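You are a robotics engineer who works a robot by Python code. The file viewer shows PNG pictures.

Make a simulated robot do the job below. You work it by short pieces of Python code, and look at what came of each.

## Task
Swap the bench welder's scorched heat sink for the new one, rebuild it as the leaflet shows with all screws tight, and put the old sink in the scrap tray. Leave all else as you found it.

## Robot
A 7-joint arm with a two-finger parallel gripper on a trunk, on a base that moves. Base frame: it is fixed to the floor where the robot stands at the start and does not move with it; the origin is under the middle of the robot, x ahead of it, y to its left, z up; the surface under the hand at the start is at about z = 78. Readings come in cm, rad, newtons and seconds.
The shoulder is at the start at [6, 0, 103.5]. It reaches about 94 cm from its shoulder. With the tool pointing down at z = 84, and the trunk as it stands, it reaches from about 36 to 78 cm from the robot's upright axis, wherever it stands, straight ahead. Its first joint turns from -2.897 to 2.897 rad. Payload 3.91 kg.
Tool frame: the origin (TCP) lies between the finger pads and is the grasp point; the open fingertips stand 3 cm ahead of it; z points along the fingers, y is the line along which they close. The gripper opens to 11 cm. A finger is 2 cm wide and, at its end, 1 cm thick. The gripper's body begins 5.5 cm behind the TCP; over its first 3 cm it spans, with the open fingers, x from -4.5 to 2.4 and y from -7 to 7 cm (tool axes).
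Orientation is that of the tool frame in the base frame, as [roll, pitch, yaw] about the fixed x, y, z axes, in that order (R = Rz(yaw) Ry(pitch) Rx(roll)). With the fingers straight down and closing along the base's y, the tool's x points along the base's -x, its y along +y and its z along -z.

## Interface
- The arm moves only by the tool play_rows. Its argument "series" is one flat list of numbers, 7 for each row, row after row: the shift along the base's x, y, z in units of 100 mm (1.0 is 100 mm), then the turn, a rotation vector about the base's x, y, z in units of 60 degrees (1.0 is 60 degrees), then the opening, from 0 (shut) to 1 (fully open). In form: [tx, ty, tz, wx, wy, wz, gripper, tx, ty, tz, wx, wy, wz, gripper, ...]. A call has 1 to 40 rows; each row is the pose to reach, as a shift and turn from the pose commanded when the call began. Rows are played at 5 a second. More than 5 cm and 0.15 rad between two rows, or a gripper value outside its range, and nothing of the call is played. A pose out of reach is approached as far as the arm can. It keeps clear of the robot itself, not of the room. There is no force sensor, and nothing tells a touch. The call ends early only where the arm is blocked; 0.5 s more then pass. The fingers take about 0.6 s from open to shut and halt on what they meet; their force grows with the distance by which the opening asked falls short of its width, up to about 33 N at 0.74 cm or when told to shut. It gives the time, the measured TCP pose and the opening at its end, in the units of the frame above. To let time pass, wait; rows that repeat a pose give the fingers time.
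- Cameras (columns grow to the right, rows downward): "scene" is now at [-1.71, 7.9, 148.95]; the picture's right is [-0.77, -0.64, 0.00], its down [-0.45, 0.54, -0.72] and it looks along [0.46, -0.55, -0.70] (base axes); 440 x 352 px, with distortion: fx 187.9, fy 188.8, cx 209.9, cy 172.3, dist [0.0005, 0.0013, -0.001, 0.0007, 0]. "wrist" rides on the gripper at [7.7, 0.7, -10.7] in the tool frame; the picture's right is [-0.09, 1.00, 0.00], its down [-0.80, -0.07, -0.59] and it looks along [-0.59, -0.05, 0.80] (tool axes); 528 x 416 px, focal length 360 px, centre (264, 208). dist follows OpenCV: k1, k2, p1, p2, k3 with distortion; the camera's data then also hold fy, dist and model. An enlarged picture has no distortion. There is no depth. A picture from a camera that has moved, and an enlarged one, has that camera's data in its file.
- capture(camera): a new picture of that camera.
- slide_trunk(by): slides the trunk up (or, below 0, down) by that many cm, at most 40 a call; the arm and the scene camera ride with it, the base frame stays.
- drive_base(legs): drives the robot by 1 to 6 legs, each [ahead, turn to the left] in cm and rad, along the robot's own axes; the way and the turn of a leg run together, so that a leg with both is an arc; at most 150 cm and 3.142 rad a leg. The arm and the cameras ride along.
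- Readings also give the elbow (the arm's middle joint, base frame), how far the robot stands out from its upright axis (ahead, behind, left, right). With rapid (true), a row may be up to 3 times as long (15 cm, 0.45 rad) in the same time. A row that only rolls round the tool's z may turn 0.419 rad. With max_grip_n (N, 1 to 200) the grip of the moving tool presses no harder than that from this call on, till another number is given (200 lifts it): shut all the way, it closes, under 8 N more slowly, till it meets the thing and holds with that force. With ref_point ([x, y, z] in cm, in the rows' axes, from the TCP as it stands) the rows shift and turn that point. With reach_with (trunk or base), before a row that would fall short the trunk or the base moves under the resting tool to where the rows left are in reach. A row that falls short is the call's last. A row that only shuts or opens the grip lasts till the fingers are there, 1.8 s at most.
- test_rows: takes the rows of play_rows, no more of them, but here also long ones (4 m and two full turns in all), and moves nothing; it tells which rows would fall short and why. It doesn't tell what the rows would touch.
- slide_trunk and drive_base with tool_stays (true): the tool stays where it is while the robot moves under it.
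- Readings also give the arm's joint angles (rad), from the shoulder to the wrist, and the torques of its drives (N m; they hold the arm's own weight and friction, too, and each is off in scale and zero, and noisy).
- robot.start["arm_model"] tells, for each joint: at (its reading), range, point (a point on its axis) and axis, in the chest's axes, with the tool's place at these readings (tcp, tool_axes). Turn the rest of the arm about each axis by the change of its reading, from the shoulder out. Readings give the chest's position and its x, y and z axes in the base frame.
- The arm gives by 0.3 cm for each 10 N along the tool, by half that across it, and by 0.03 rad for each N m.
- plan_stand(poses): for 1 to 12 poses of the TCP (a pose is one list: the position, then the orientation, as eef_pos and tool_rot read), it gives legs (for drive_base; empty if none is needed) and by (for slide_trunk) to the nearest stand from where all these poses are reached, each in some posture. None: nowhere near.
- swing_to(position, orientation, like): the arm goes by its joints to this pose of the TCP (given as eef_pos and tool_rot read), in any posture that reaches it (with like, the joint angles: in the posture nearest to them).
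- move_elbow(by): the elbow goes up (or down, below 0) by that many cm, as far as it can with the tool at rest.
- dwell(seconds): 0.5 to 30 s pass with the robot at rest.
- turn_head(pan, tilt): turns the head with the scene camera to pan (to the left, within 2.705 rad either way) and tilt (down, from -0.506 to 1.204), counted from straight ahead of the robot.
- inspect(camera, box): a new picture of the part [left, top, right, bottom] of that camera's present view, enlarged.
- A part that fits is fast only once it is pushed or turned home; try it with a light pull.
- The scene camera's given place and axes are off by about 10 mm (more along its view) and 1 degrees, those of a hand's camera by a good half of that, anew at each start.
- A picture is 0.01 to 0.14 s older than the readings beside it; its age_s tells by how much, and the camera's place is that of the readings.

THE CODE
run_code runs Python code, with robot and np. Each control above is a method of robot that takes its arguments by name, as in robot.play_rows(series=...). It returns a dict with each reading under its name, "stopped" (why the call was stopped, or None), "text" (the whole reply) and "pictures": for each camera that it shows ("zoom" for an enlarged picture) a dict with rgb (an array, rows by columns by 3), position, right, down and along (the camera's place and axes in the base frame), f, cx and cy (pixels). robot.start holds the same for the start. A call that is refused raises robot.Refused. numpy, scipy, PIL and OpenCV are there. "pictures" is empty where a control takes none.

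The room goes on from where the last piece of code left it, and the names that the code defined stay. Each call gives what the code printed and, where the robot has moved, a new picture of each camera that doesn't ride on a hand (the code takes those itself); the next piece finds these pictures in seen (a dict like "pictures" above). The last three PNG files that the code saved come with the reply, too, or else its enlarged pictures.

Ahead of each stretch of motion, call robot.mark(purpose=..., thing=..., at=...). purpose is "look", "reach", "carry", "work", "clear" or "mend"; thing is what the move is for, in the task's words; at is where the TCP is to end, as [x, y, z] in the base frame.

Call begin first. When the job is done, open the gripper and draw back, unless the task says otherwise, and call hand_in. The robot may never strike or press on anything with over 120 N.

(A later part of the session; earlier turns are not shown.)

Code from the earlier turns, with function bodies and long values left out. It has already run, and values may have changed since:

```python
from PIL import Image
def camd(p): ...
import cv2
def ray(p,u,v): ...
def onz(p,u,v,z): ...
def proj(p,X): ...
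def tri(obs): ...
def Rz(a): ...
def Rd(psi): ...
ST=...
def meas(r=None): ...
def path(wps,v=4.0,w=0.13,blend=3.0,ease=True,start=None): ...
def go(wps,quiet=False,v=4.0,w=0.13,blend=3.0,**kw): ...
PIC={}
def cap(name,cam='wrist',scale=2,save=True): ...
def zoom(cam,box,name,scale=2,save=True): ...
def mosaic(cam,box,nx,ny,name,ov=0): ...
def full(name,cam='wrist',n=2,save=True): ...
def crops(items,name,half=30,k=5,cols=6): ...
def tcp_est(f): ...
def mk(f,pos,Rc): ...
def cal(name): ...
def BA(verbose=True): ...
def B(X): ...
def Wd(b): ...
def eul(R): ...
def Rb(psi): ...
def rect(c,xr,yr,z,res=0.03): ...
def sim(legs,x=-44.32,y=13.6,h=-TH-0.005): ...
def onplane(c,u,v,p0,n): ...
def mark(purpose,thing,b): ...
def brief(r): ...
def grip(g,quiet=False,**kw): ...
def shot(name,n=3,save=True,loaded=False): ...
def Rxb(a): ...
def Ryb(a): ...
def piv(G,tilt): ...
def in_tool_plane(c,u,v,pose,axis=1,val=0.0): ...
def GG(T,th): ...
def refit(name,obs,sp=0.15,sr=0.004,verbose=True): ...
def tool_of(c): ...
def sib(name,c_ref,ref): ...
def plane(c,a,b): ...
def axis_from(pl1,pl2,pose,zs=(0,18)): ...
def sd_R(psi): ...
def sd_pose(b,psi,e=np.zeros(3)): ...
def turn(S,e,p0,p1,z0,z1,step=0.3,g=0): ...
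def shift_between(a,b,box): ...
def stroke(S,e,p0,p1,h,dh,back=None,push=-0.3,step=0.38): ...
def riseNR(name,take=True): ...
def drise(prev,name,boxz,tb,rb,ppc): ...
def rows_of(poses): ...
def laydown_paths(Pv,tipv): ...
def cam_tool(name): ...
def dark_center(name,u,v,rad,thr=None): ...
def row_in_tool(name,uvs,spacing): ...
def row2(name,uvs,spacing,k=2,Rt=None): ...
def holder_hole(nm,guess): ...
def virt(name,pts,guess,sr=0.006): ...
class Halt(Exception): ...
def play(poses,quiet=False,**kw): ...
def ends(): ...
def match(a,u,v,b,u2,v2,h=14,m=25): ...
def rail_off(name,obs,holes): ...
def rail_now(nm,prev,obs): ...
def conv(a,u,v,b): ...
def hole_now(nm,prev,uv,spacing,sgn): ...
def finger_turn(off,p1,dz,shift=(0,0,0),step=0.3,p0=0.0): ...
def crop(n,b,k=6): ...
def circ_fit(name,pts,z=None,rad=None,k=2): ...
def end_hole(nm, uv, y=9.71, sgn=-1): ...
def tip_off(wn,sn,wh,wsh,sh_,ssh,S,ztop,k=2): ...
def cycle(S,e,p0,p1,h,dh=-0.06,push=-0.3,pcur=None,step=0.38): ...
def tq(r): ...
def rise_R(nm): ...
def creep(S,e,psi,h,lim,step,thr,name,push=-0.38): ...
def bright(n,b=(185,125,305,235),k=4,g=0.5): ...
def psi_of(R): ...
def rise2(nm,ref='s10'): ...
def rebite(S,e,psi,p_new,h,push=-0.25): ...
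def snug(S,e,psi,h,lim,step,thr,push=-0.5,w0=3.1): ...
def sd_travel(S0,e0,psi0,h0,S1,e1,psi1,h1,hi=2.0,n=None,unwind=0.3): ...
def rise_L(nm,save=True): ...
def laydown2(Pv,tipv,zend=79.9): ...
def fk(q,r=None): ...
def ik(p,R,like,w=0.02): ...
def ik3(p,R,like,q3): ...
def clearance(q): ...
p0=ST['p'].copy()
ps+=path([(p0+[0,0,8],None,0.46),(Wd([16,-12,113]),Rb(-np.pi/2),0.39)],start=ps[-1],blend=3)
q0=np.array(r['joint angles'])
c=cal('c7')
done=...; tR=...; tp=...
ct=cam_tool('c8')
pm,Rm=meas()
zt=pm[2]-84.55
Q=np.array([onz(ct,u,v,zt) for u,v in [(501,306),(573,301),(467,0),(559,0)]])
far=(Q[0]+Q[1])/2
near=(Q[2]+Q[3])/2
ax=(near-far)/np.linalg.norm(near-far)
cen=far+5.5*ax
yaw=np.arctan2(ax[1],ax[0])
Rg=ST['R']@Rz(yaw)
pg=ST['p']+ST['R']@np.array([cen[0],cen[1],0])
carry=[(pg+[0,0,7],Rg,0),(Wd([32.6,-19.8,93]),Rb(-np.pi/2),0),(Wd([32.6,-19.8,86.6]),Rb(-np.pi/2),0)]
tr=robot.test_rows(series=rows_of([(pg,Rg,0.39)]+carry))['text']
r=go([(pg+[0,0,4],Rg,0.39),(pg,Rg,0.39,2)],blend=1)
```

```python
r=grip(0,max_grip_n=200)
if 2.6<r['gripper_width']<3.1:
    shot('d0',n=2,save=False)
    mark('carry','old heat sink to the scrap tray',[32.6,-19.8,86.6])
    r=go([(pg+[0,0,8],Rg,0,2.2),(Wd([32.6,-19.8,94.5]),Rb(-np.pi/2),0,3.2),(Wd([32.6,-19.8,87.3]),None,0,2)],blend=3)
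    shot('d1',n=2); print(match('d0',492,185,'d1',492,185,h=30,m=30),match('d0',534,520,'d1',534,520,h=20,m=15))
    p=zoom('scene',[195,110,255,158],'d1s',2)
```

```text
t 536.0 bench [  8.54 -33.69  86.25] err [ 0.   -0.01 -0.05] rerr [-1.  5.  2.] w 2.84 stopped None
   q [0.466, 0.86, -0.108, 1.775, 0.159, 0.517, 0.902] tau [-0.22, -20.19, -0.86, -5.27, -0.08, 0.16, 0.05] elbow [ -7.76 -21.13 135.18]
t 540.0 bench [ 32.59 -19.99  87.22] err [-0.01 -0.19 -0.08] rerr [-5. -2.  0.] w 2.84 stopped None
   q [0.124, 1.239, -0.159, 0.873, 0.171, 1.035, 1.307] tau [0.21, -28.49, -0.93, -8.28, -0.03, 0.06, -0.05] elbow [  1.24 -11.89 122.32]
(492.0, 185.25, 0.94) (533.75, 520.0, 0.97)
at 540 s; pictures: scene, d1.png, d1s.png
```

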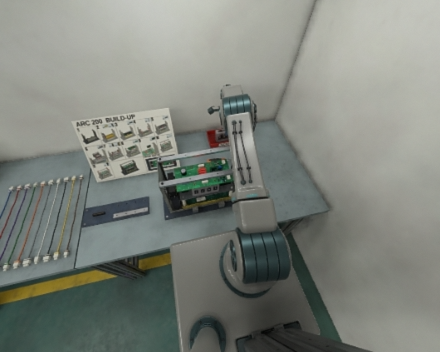

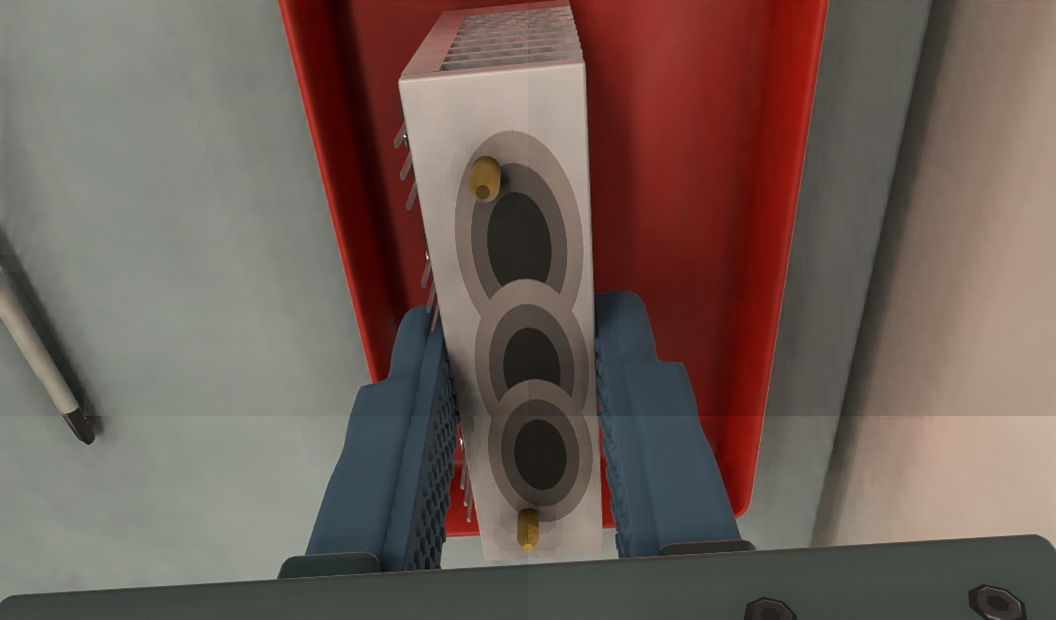

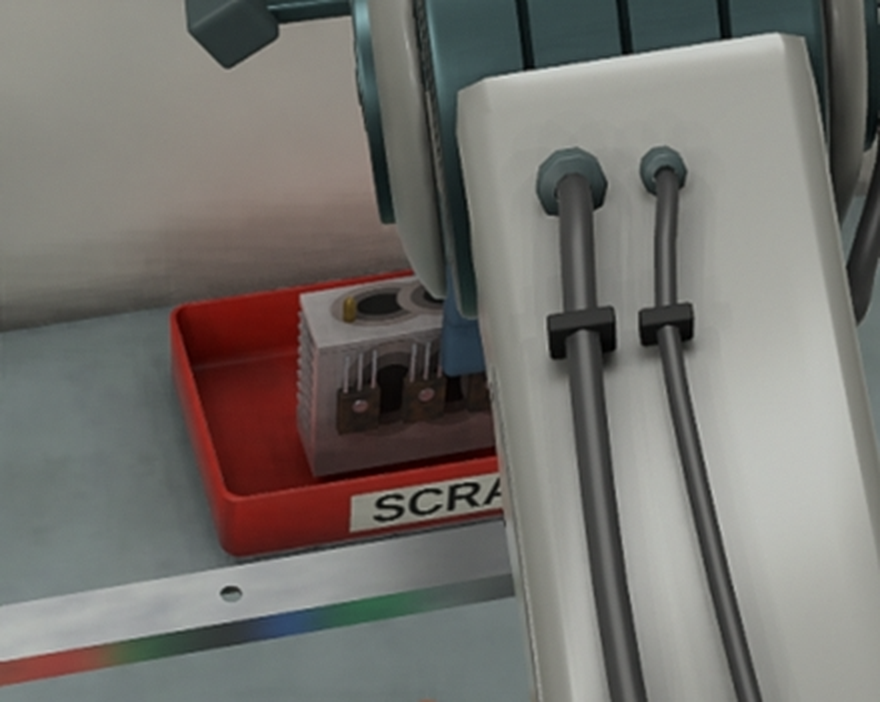

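```python
r=go([(Wd([32.6,-19.8,86.42]),None,0,0.5)])
```

```text
t 540.8 bench [ 32.56 -19.79  86.64] err [-0.04  0.01  0.22] rerr [-3.  1.  0.] w 2.84 stopped None
   q [0.126, 1.257, -0.159, 0.857, 0.171, 1.038, 1.309] tau [0.29, -24.02, -0.7, -6.94, 0.02, -0.08, -0.1] elbow [  1.54 -12.03 121.91]
at 541 s; pictures: scene
```

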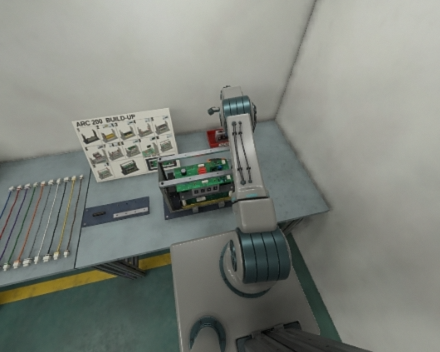

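```python
mark('clear','old heat sink',[6,-22,128])
p0=ST['p'].copy()
ps=[(p0+[0,0,0.1],ST['R'],0.4),(p0+[0,0,0.15],ST['R'],0.45)]
ps+=path([(p0+[0,0,9],None,0.45,3),(Wd([24,-21,116]),None,1.0),(Wd([6,-22,128]),None,1.0)],start=ps[-1],blend=5)
print(robot.test_rows(series=rows_of(ps))['text'][:100])
r=play(ps)
p=zoom('scene',[148,112,268,222],'e0s',2.5)
shot('e0',n=3)
ends()
```

```text
every row is in reach
t 544.8 bench [  5.94 -21.73 128.03] err [-0.06  0.27  0.03] rerr [-1.  3.  4.] w 10.95 stopped None
   q [0.154, 0.141, -0.22, 1.6, 0.028, 1.405, 1.196] tau [0.22, -11.48, -0.17, -8.55, -0.06, 0.11, -0.01] elbow [-26.66  -8.96 150.63]
at 545 s; pictures: scene, e0s.png, e0.png, c.png
```

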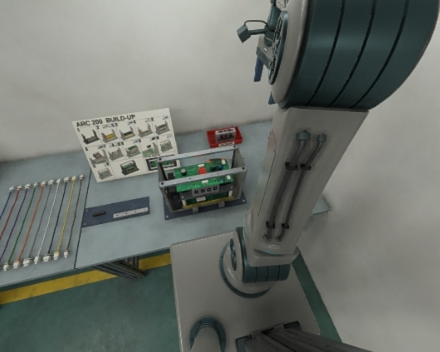

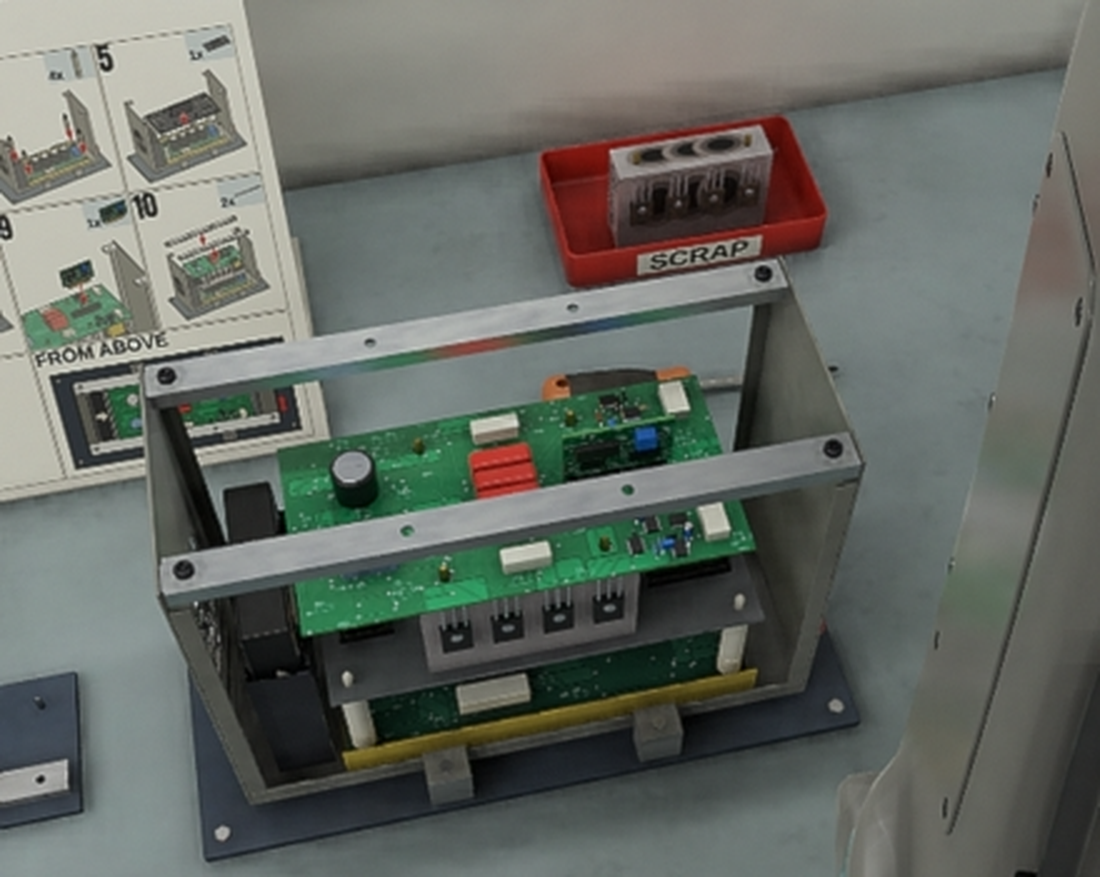

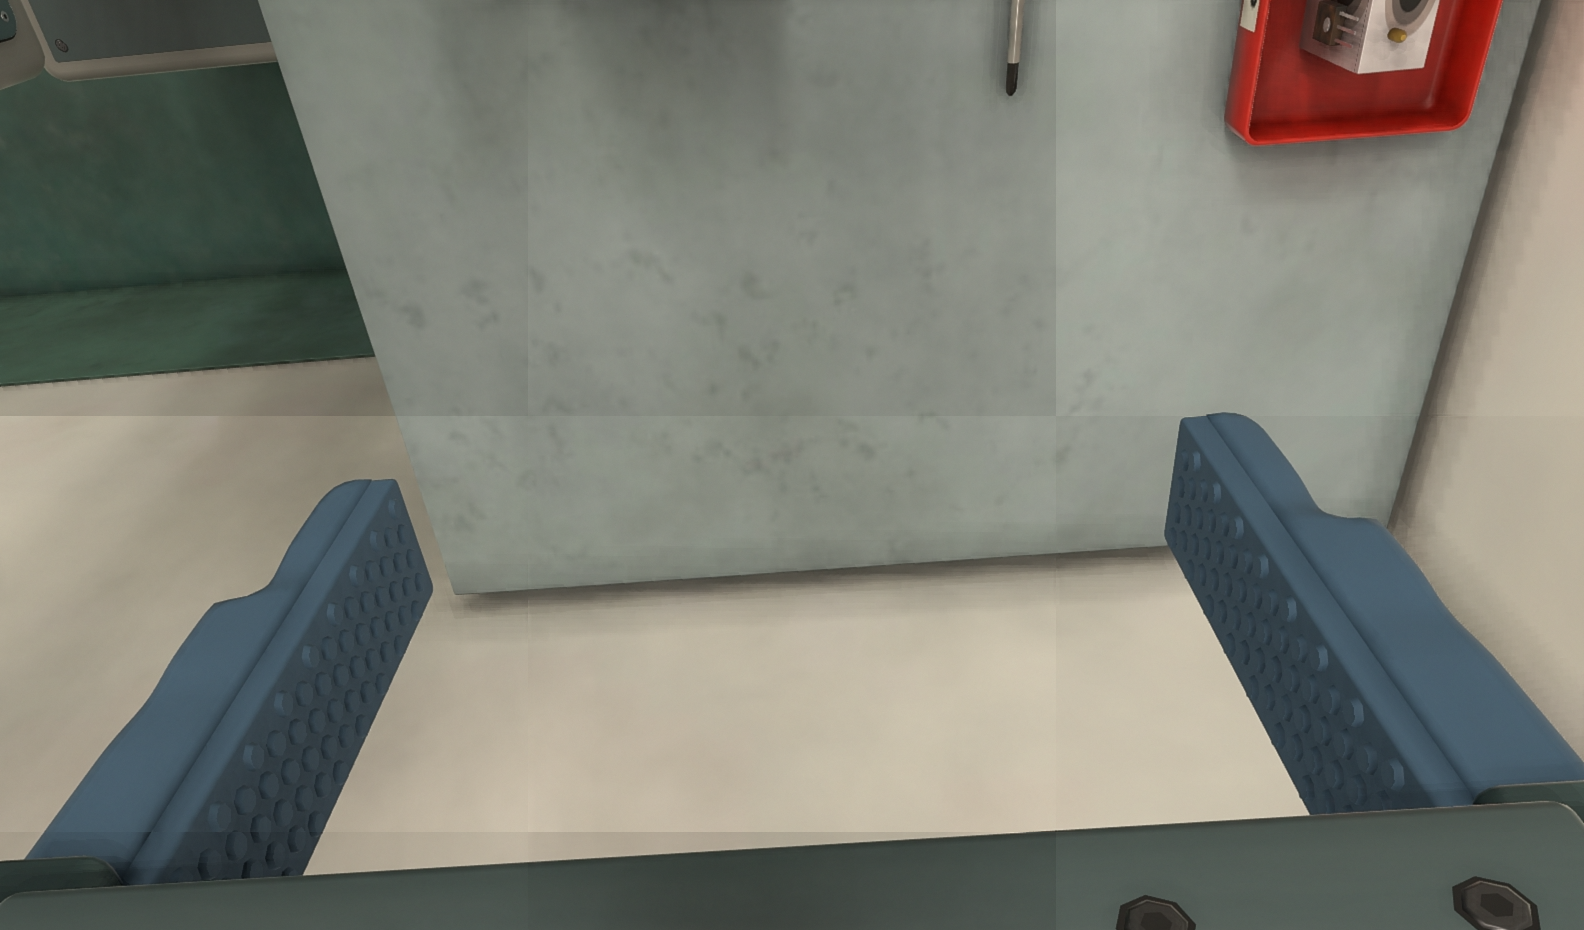

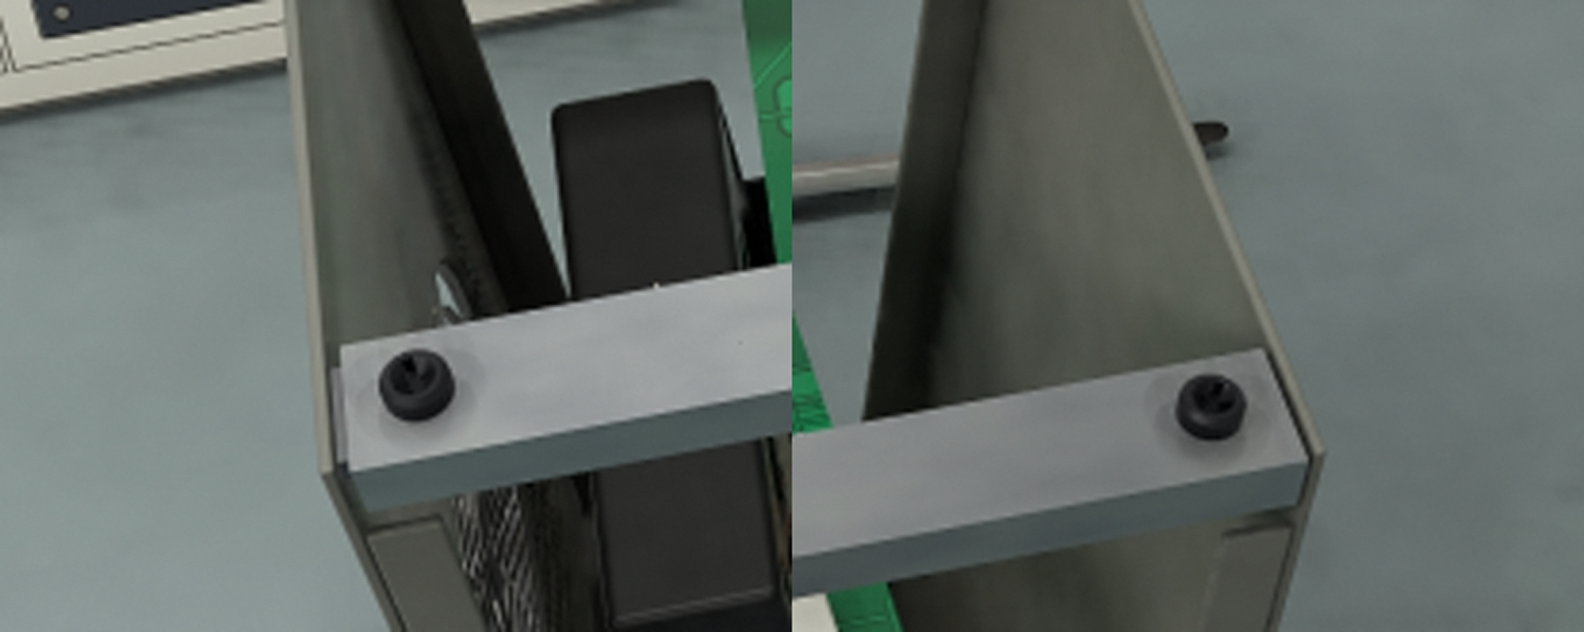

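```python
f=PIC['bs0']; print(f['f'],f['cx'],f['cy'],f['rgb'].shape,np.round(f['position'],1))
sc=robot.capture(camera='scene')['pictures']['scene']; print(np.round(sc['position'],1),sc['f'],sc['cx'],sc['cy'])
k=f['f']/sc['f']; l=sc['cx']-f['cx']/k; t=sc['cy']-f['cy']/k; box=[l,t,l+440/k,t+351/k]; print(box)
p=zoom('scene',box,'e1s',2,save=False)
Image.fromarray(cv2.resize(np.hstack([f['rgb'][:350],p['rgb'][:350]]),None,fx=1.8,fy=1.8,interpolation=cv2.INTER_CUBIC)).save('c.png')
tiles=[[zoom('scene',[70+55*i,105+40*j,125+55*i,149+40*j],'tmp',save=False)['rgb'][:350] for i in range(2)] for j in range(2)]
Image.fromarray(cv2.resize(np.vstack([np.hstack(r_) for r_ in tiles]),None,fx=1.7,fy=1.7,interpolation=cv2.INTER_CUBIC)).save('leaf_now.png')
p=zoom('scene',[0,100,200,260],'e2s',2)
```

```text
1271.3 303.9 116.5 (351, 440, 3) [  0.6  -7.6 157.2]
[  0.7  -7.7 157.2] 187.9 209.9 172.3
[164.98313537324, 155.08112955242666, 230.01577912373165, 206.95944308975066]
at 545 s; pictures: c.png, leaf_now.png, e2s.png
```

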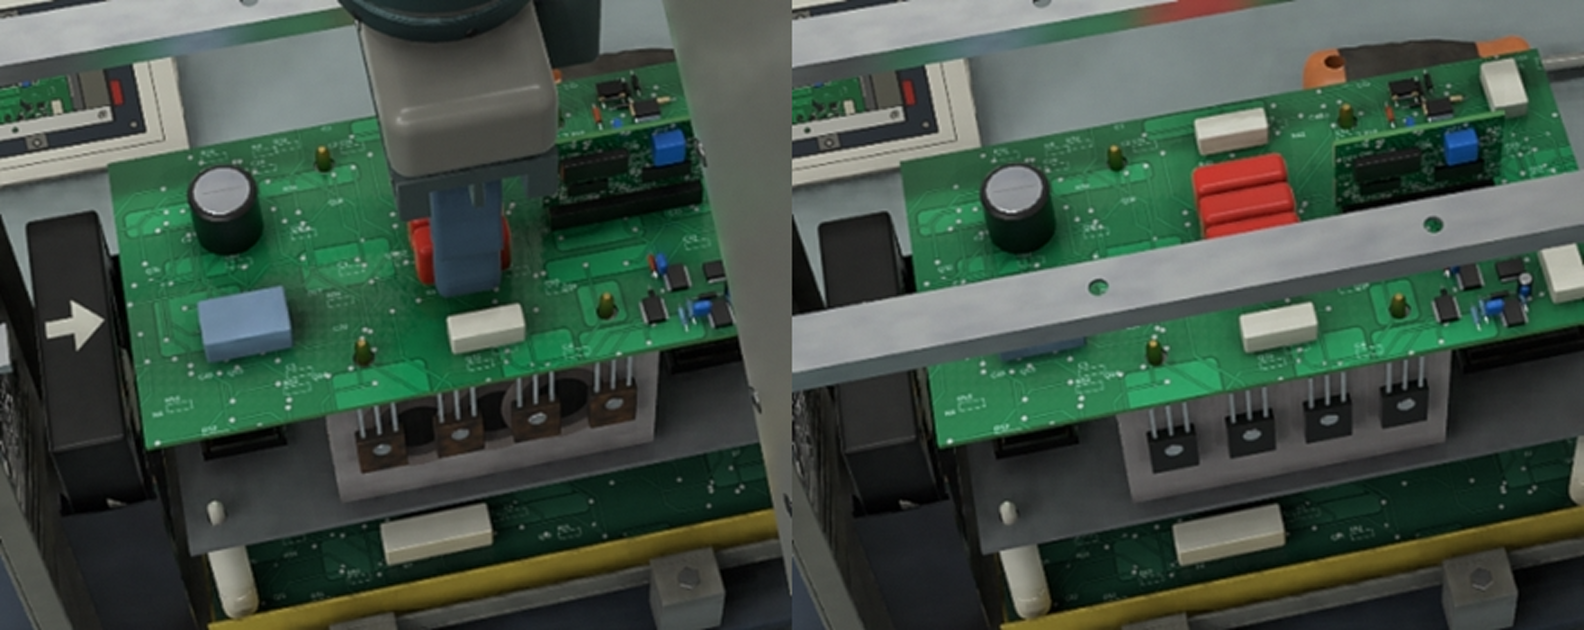

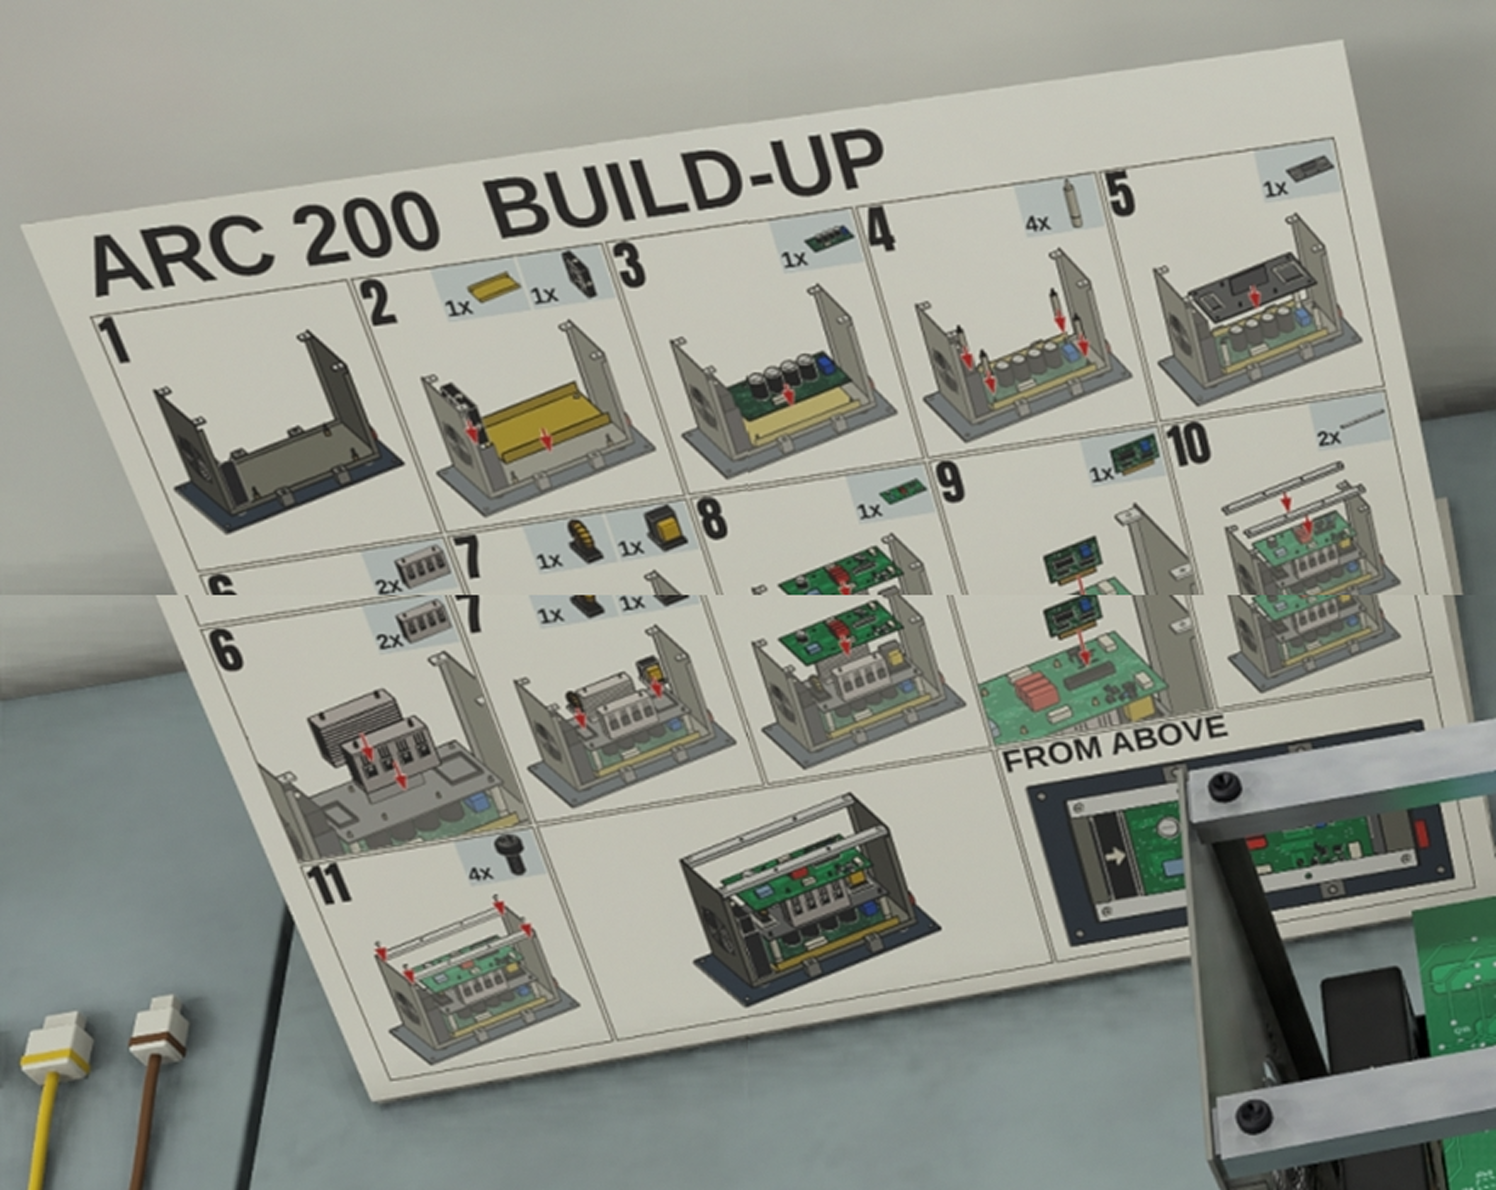

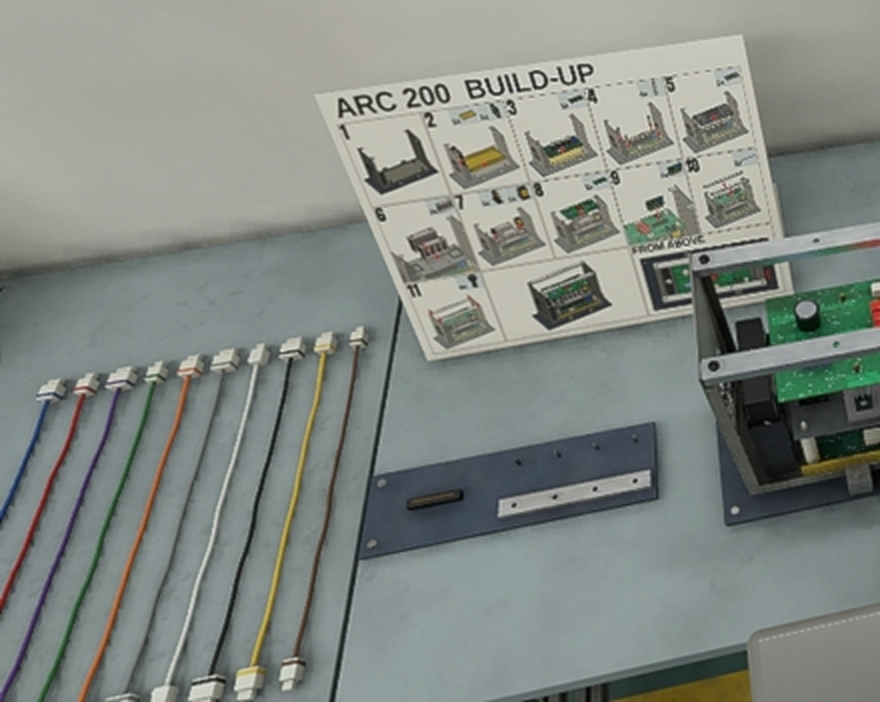

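Request:
hand_in()

```text
Handed in.
```

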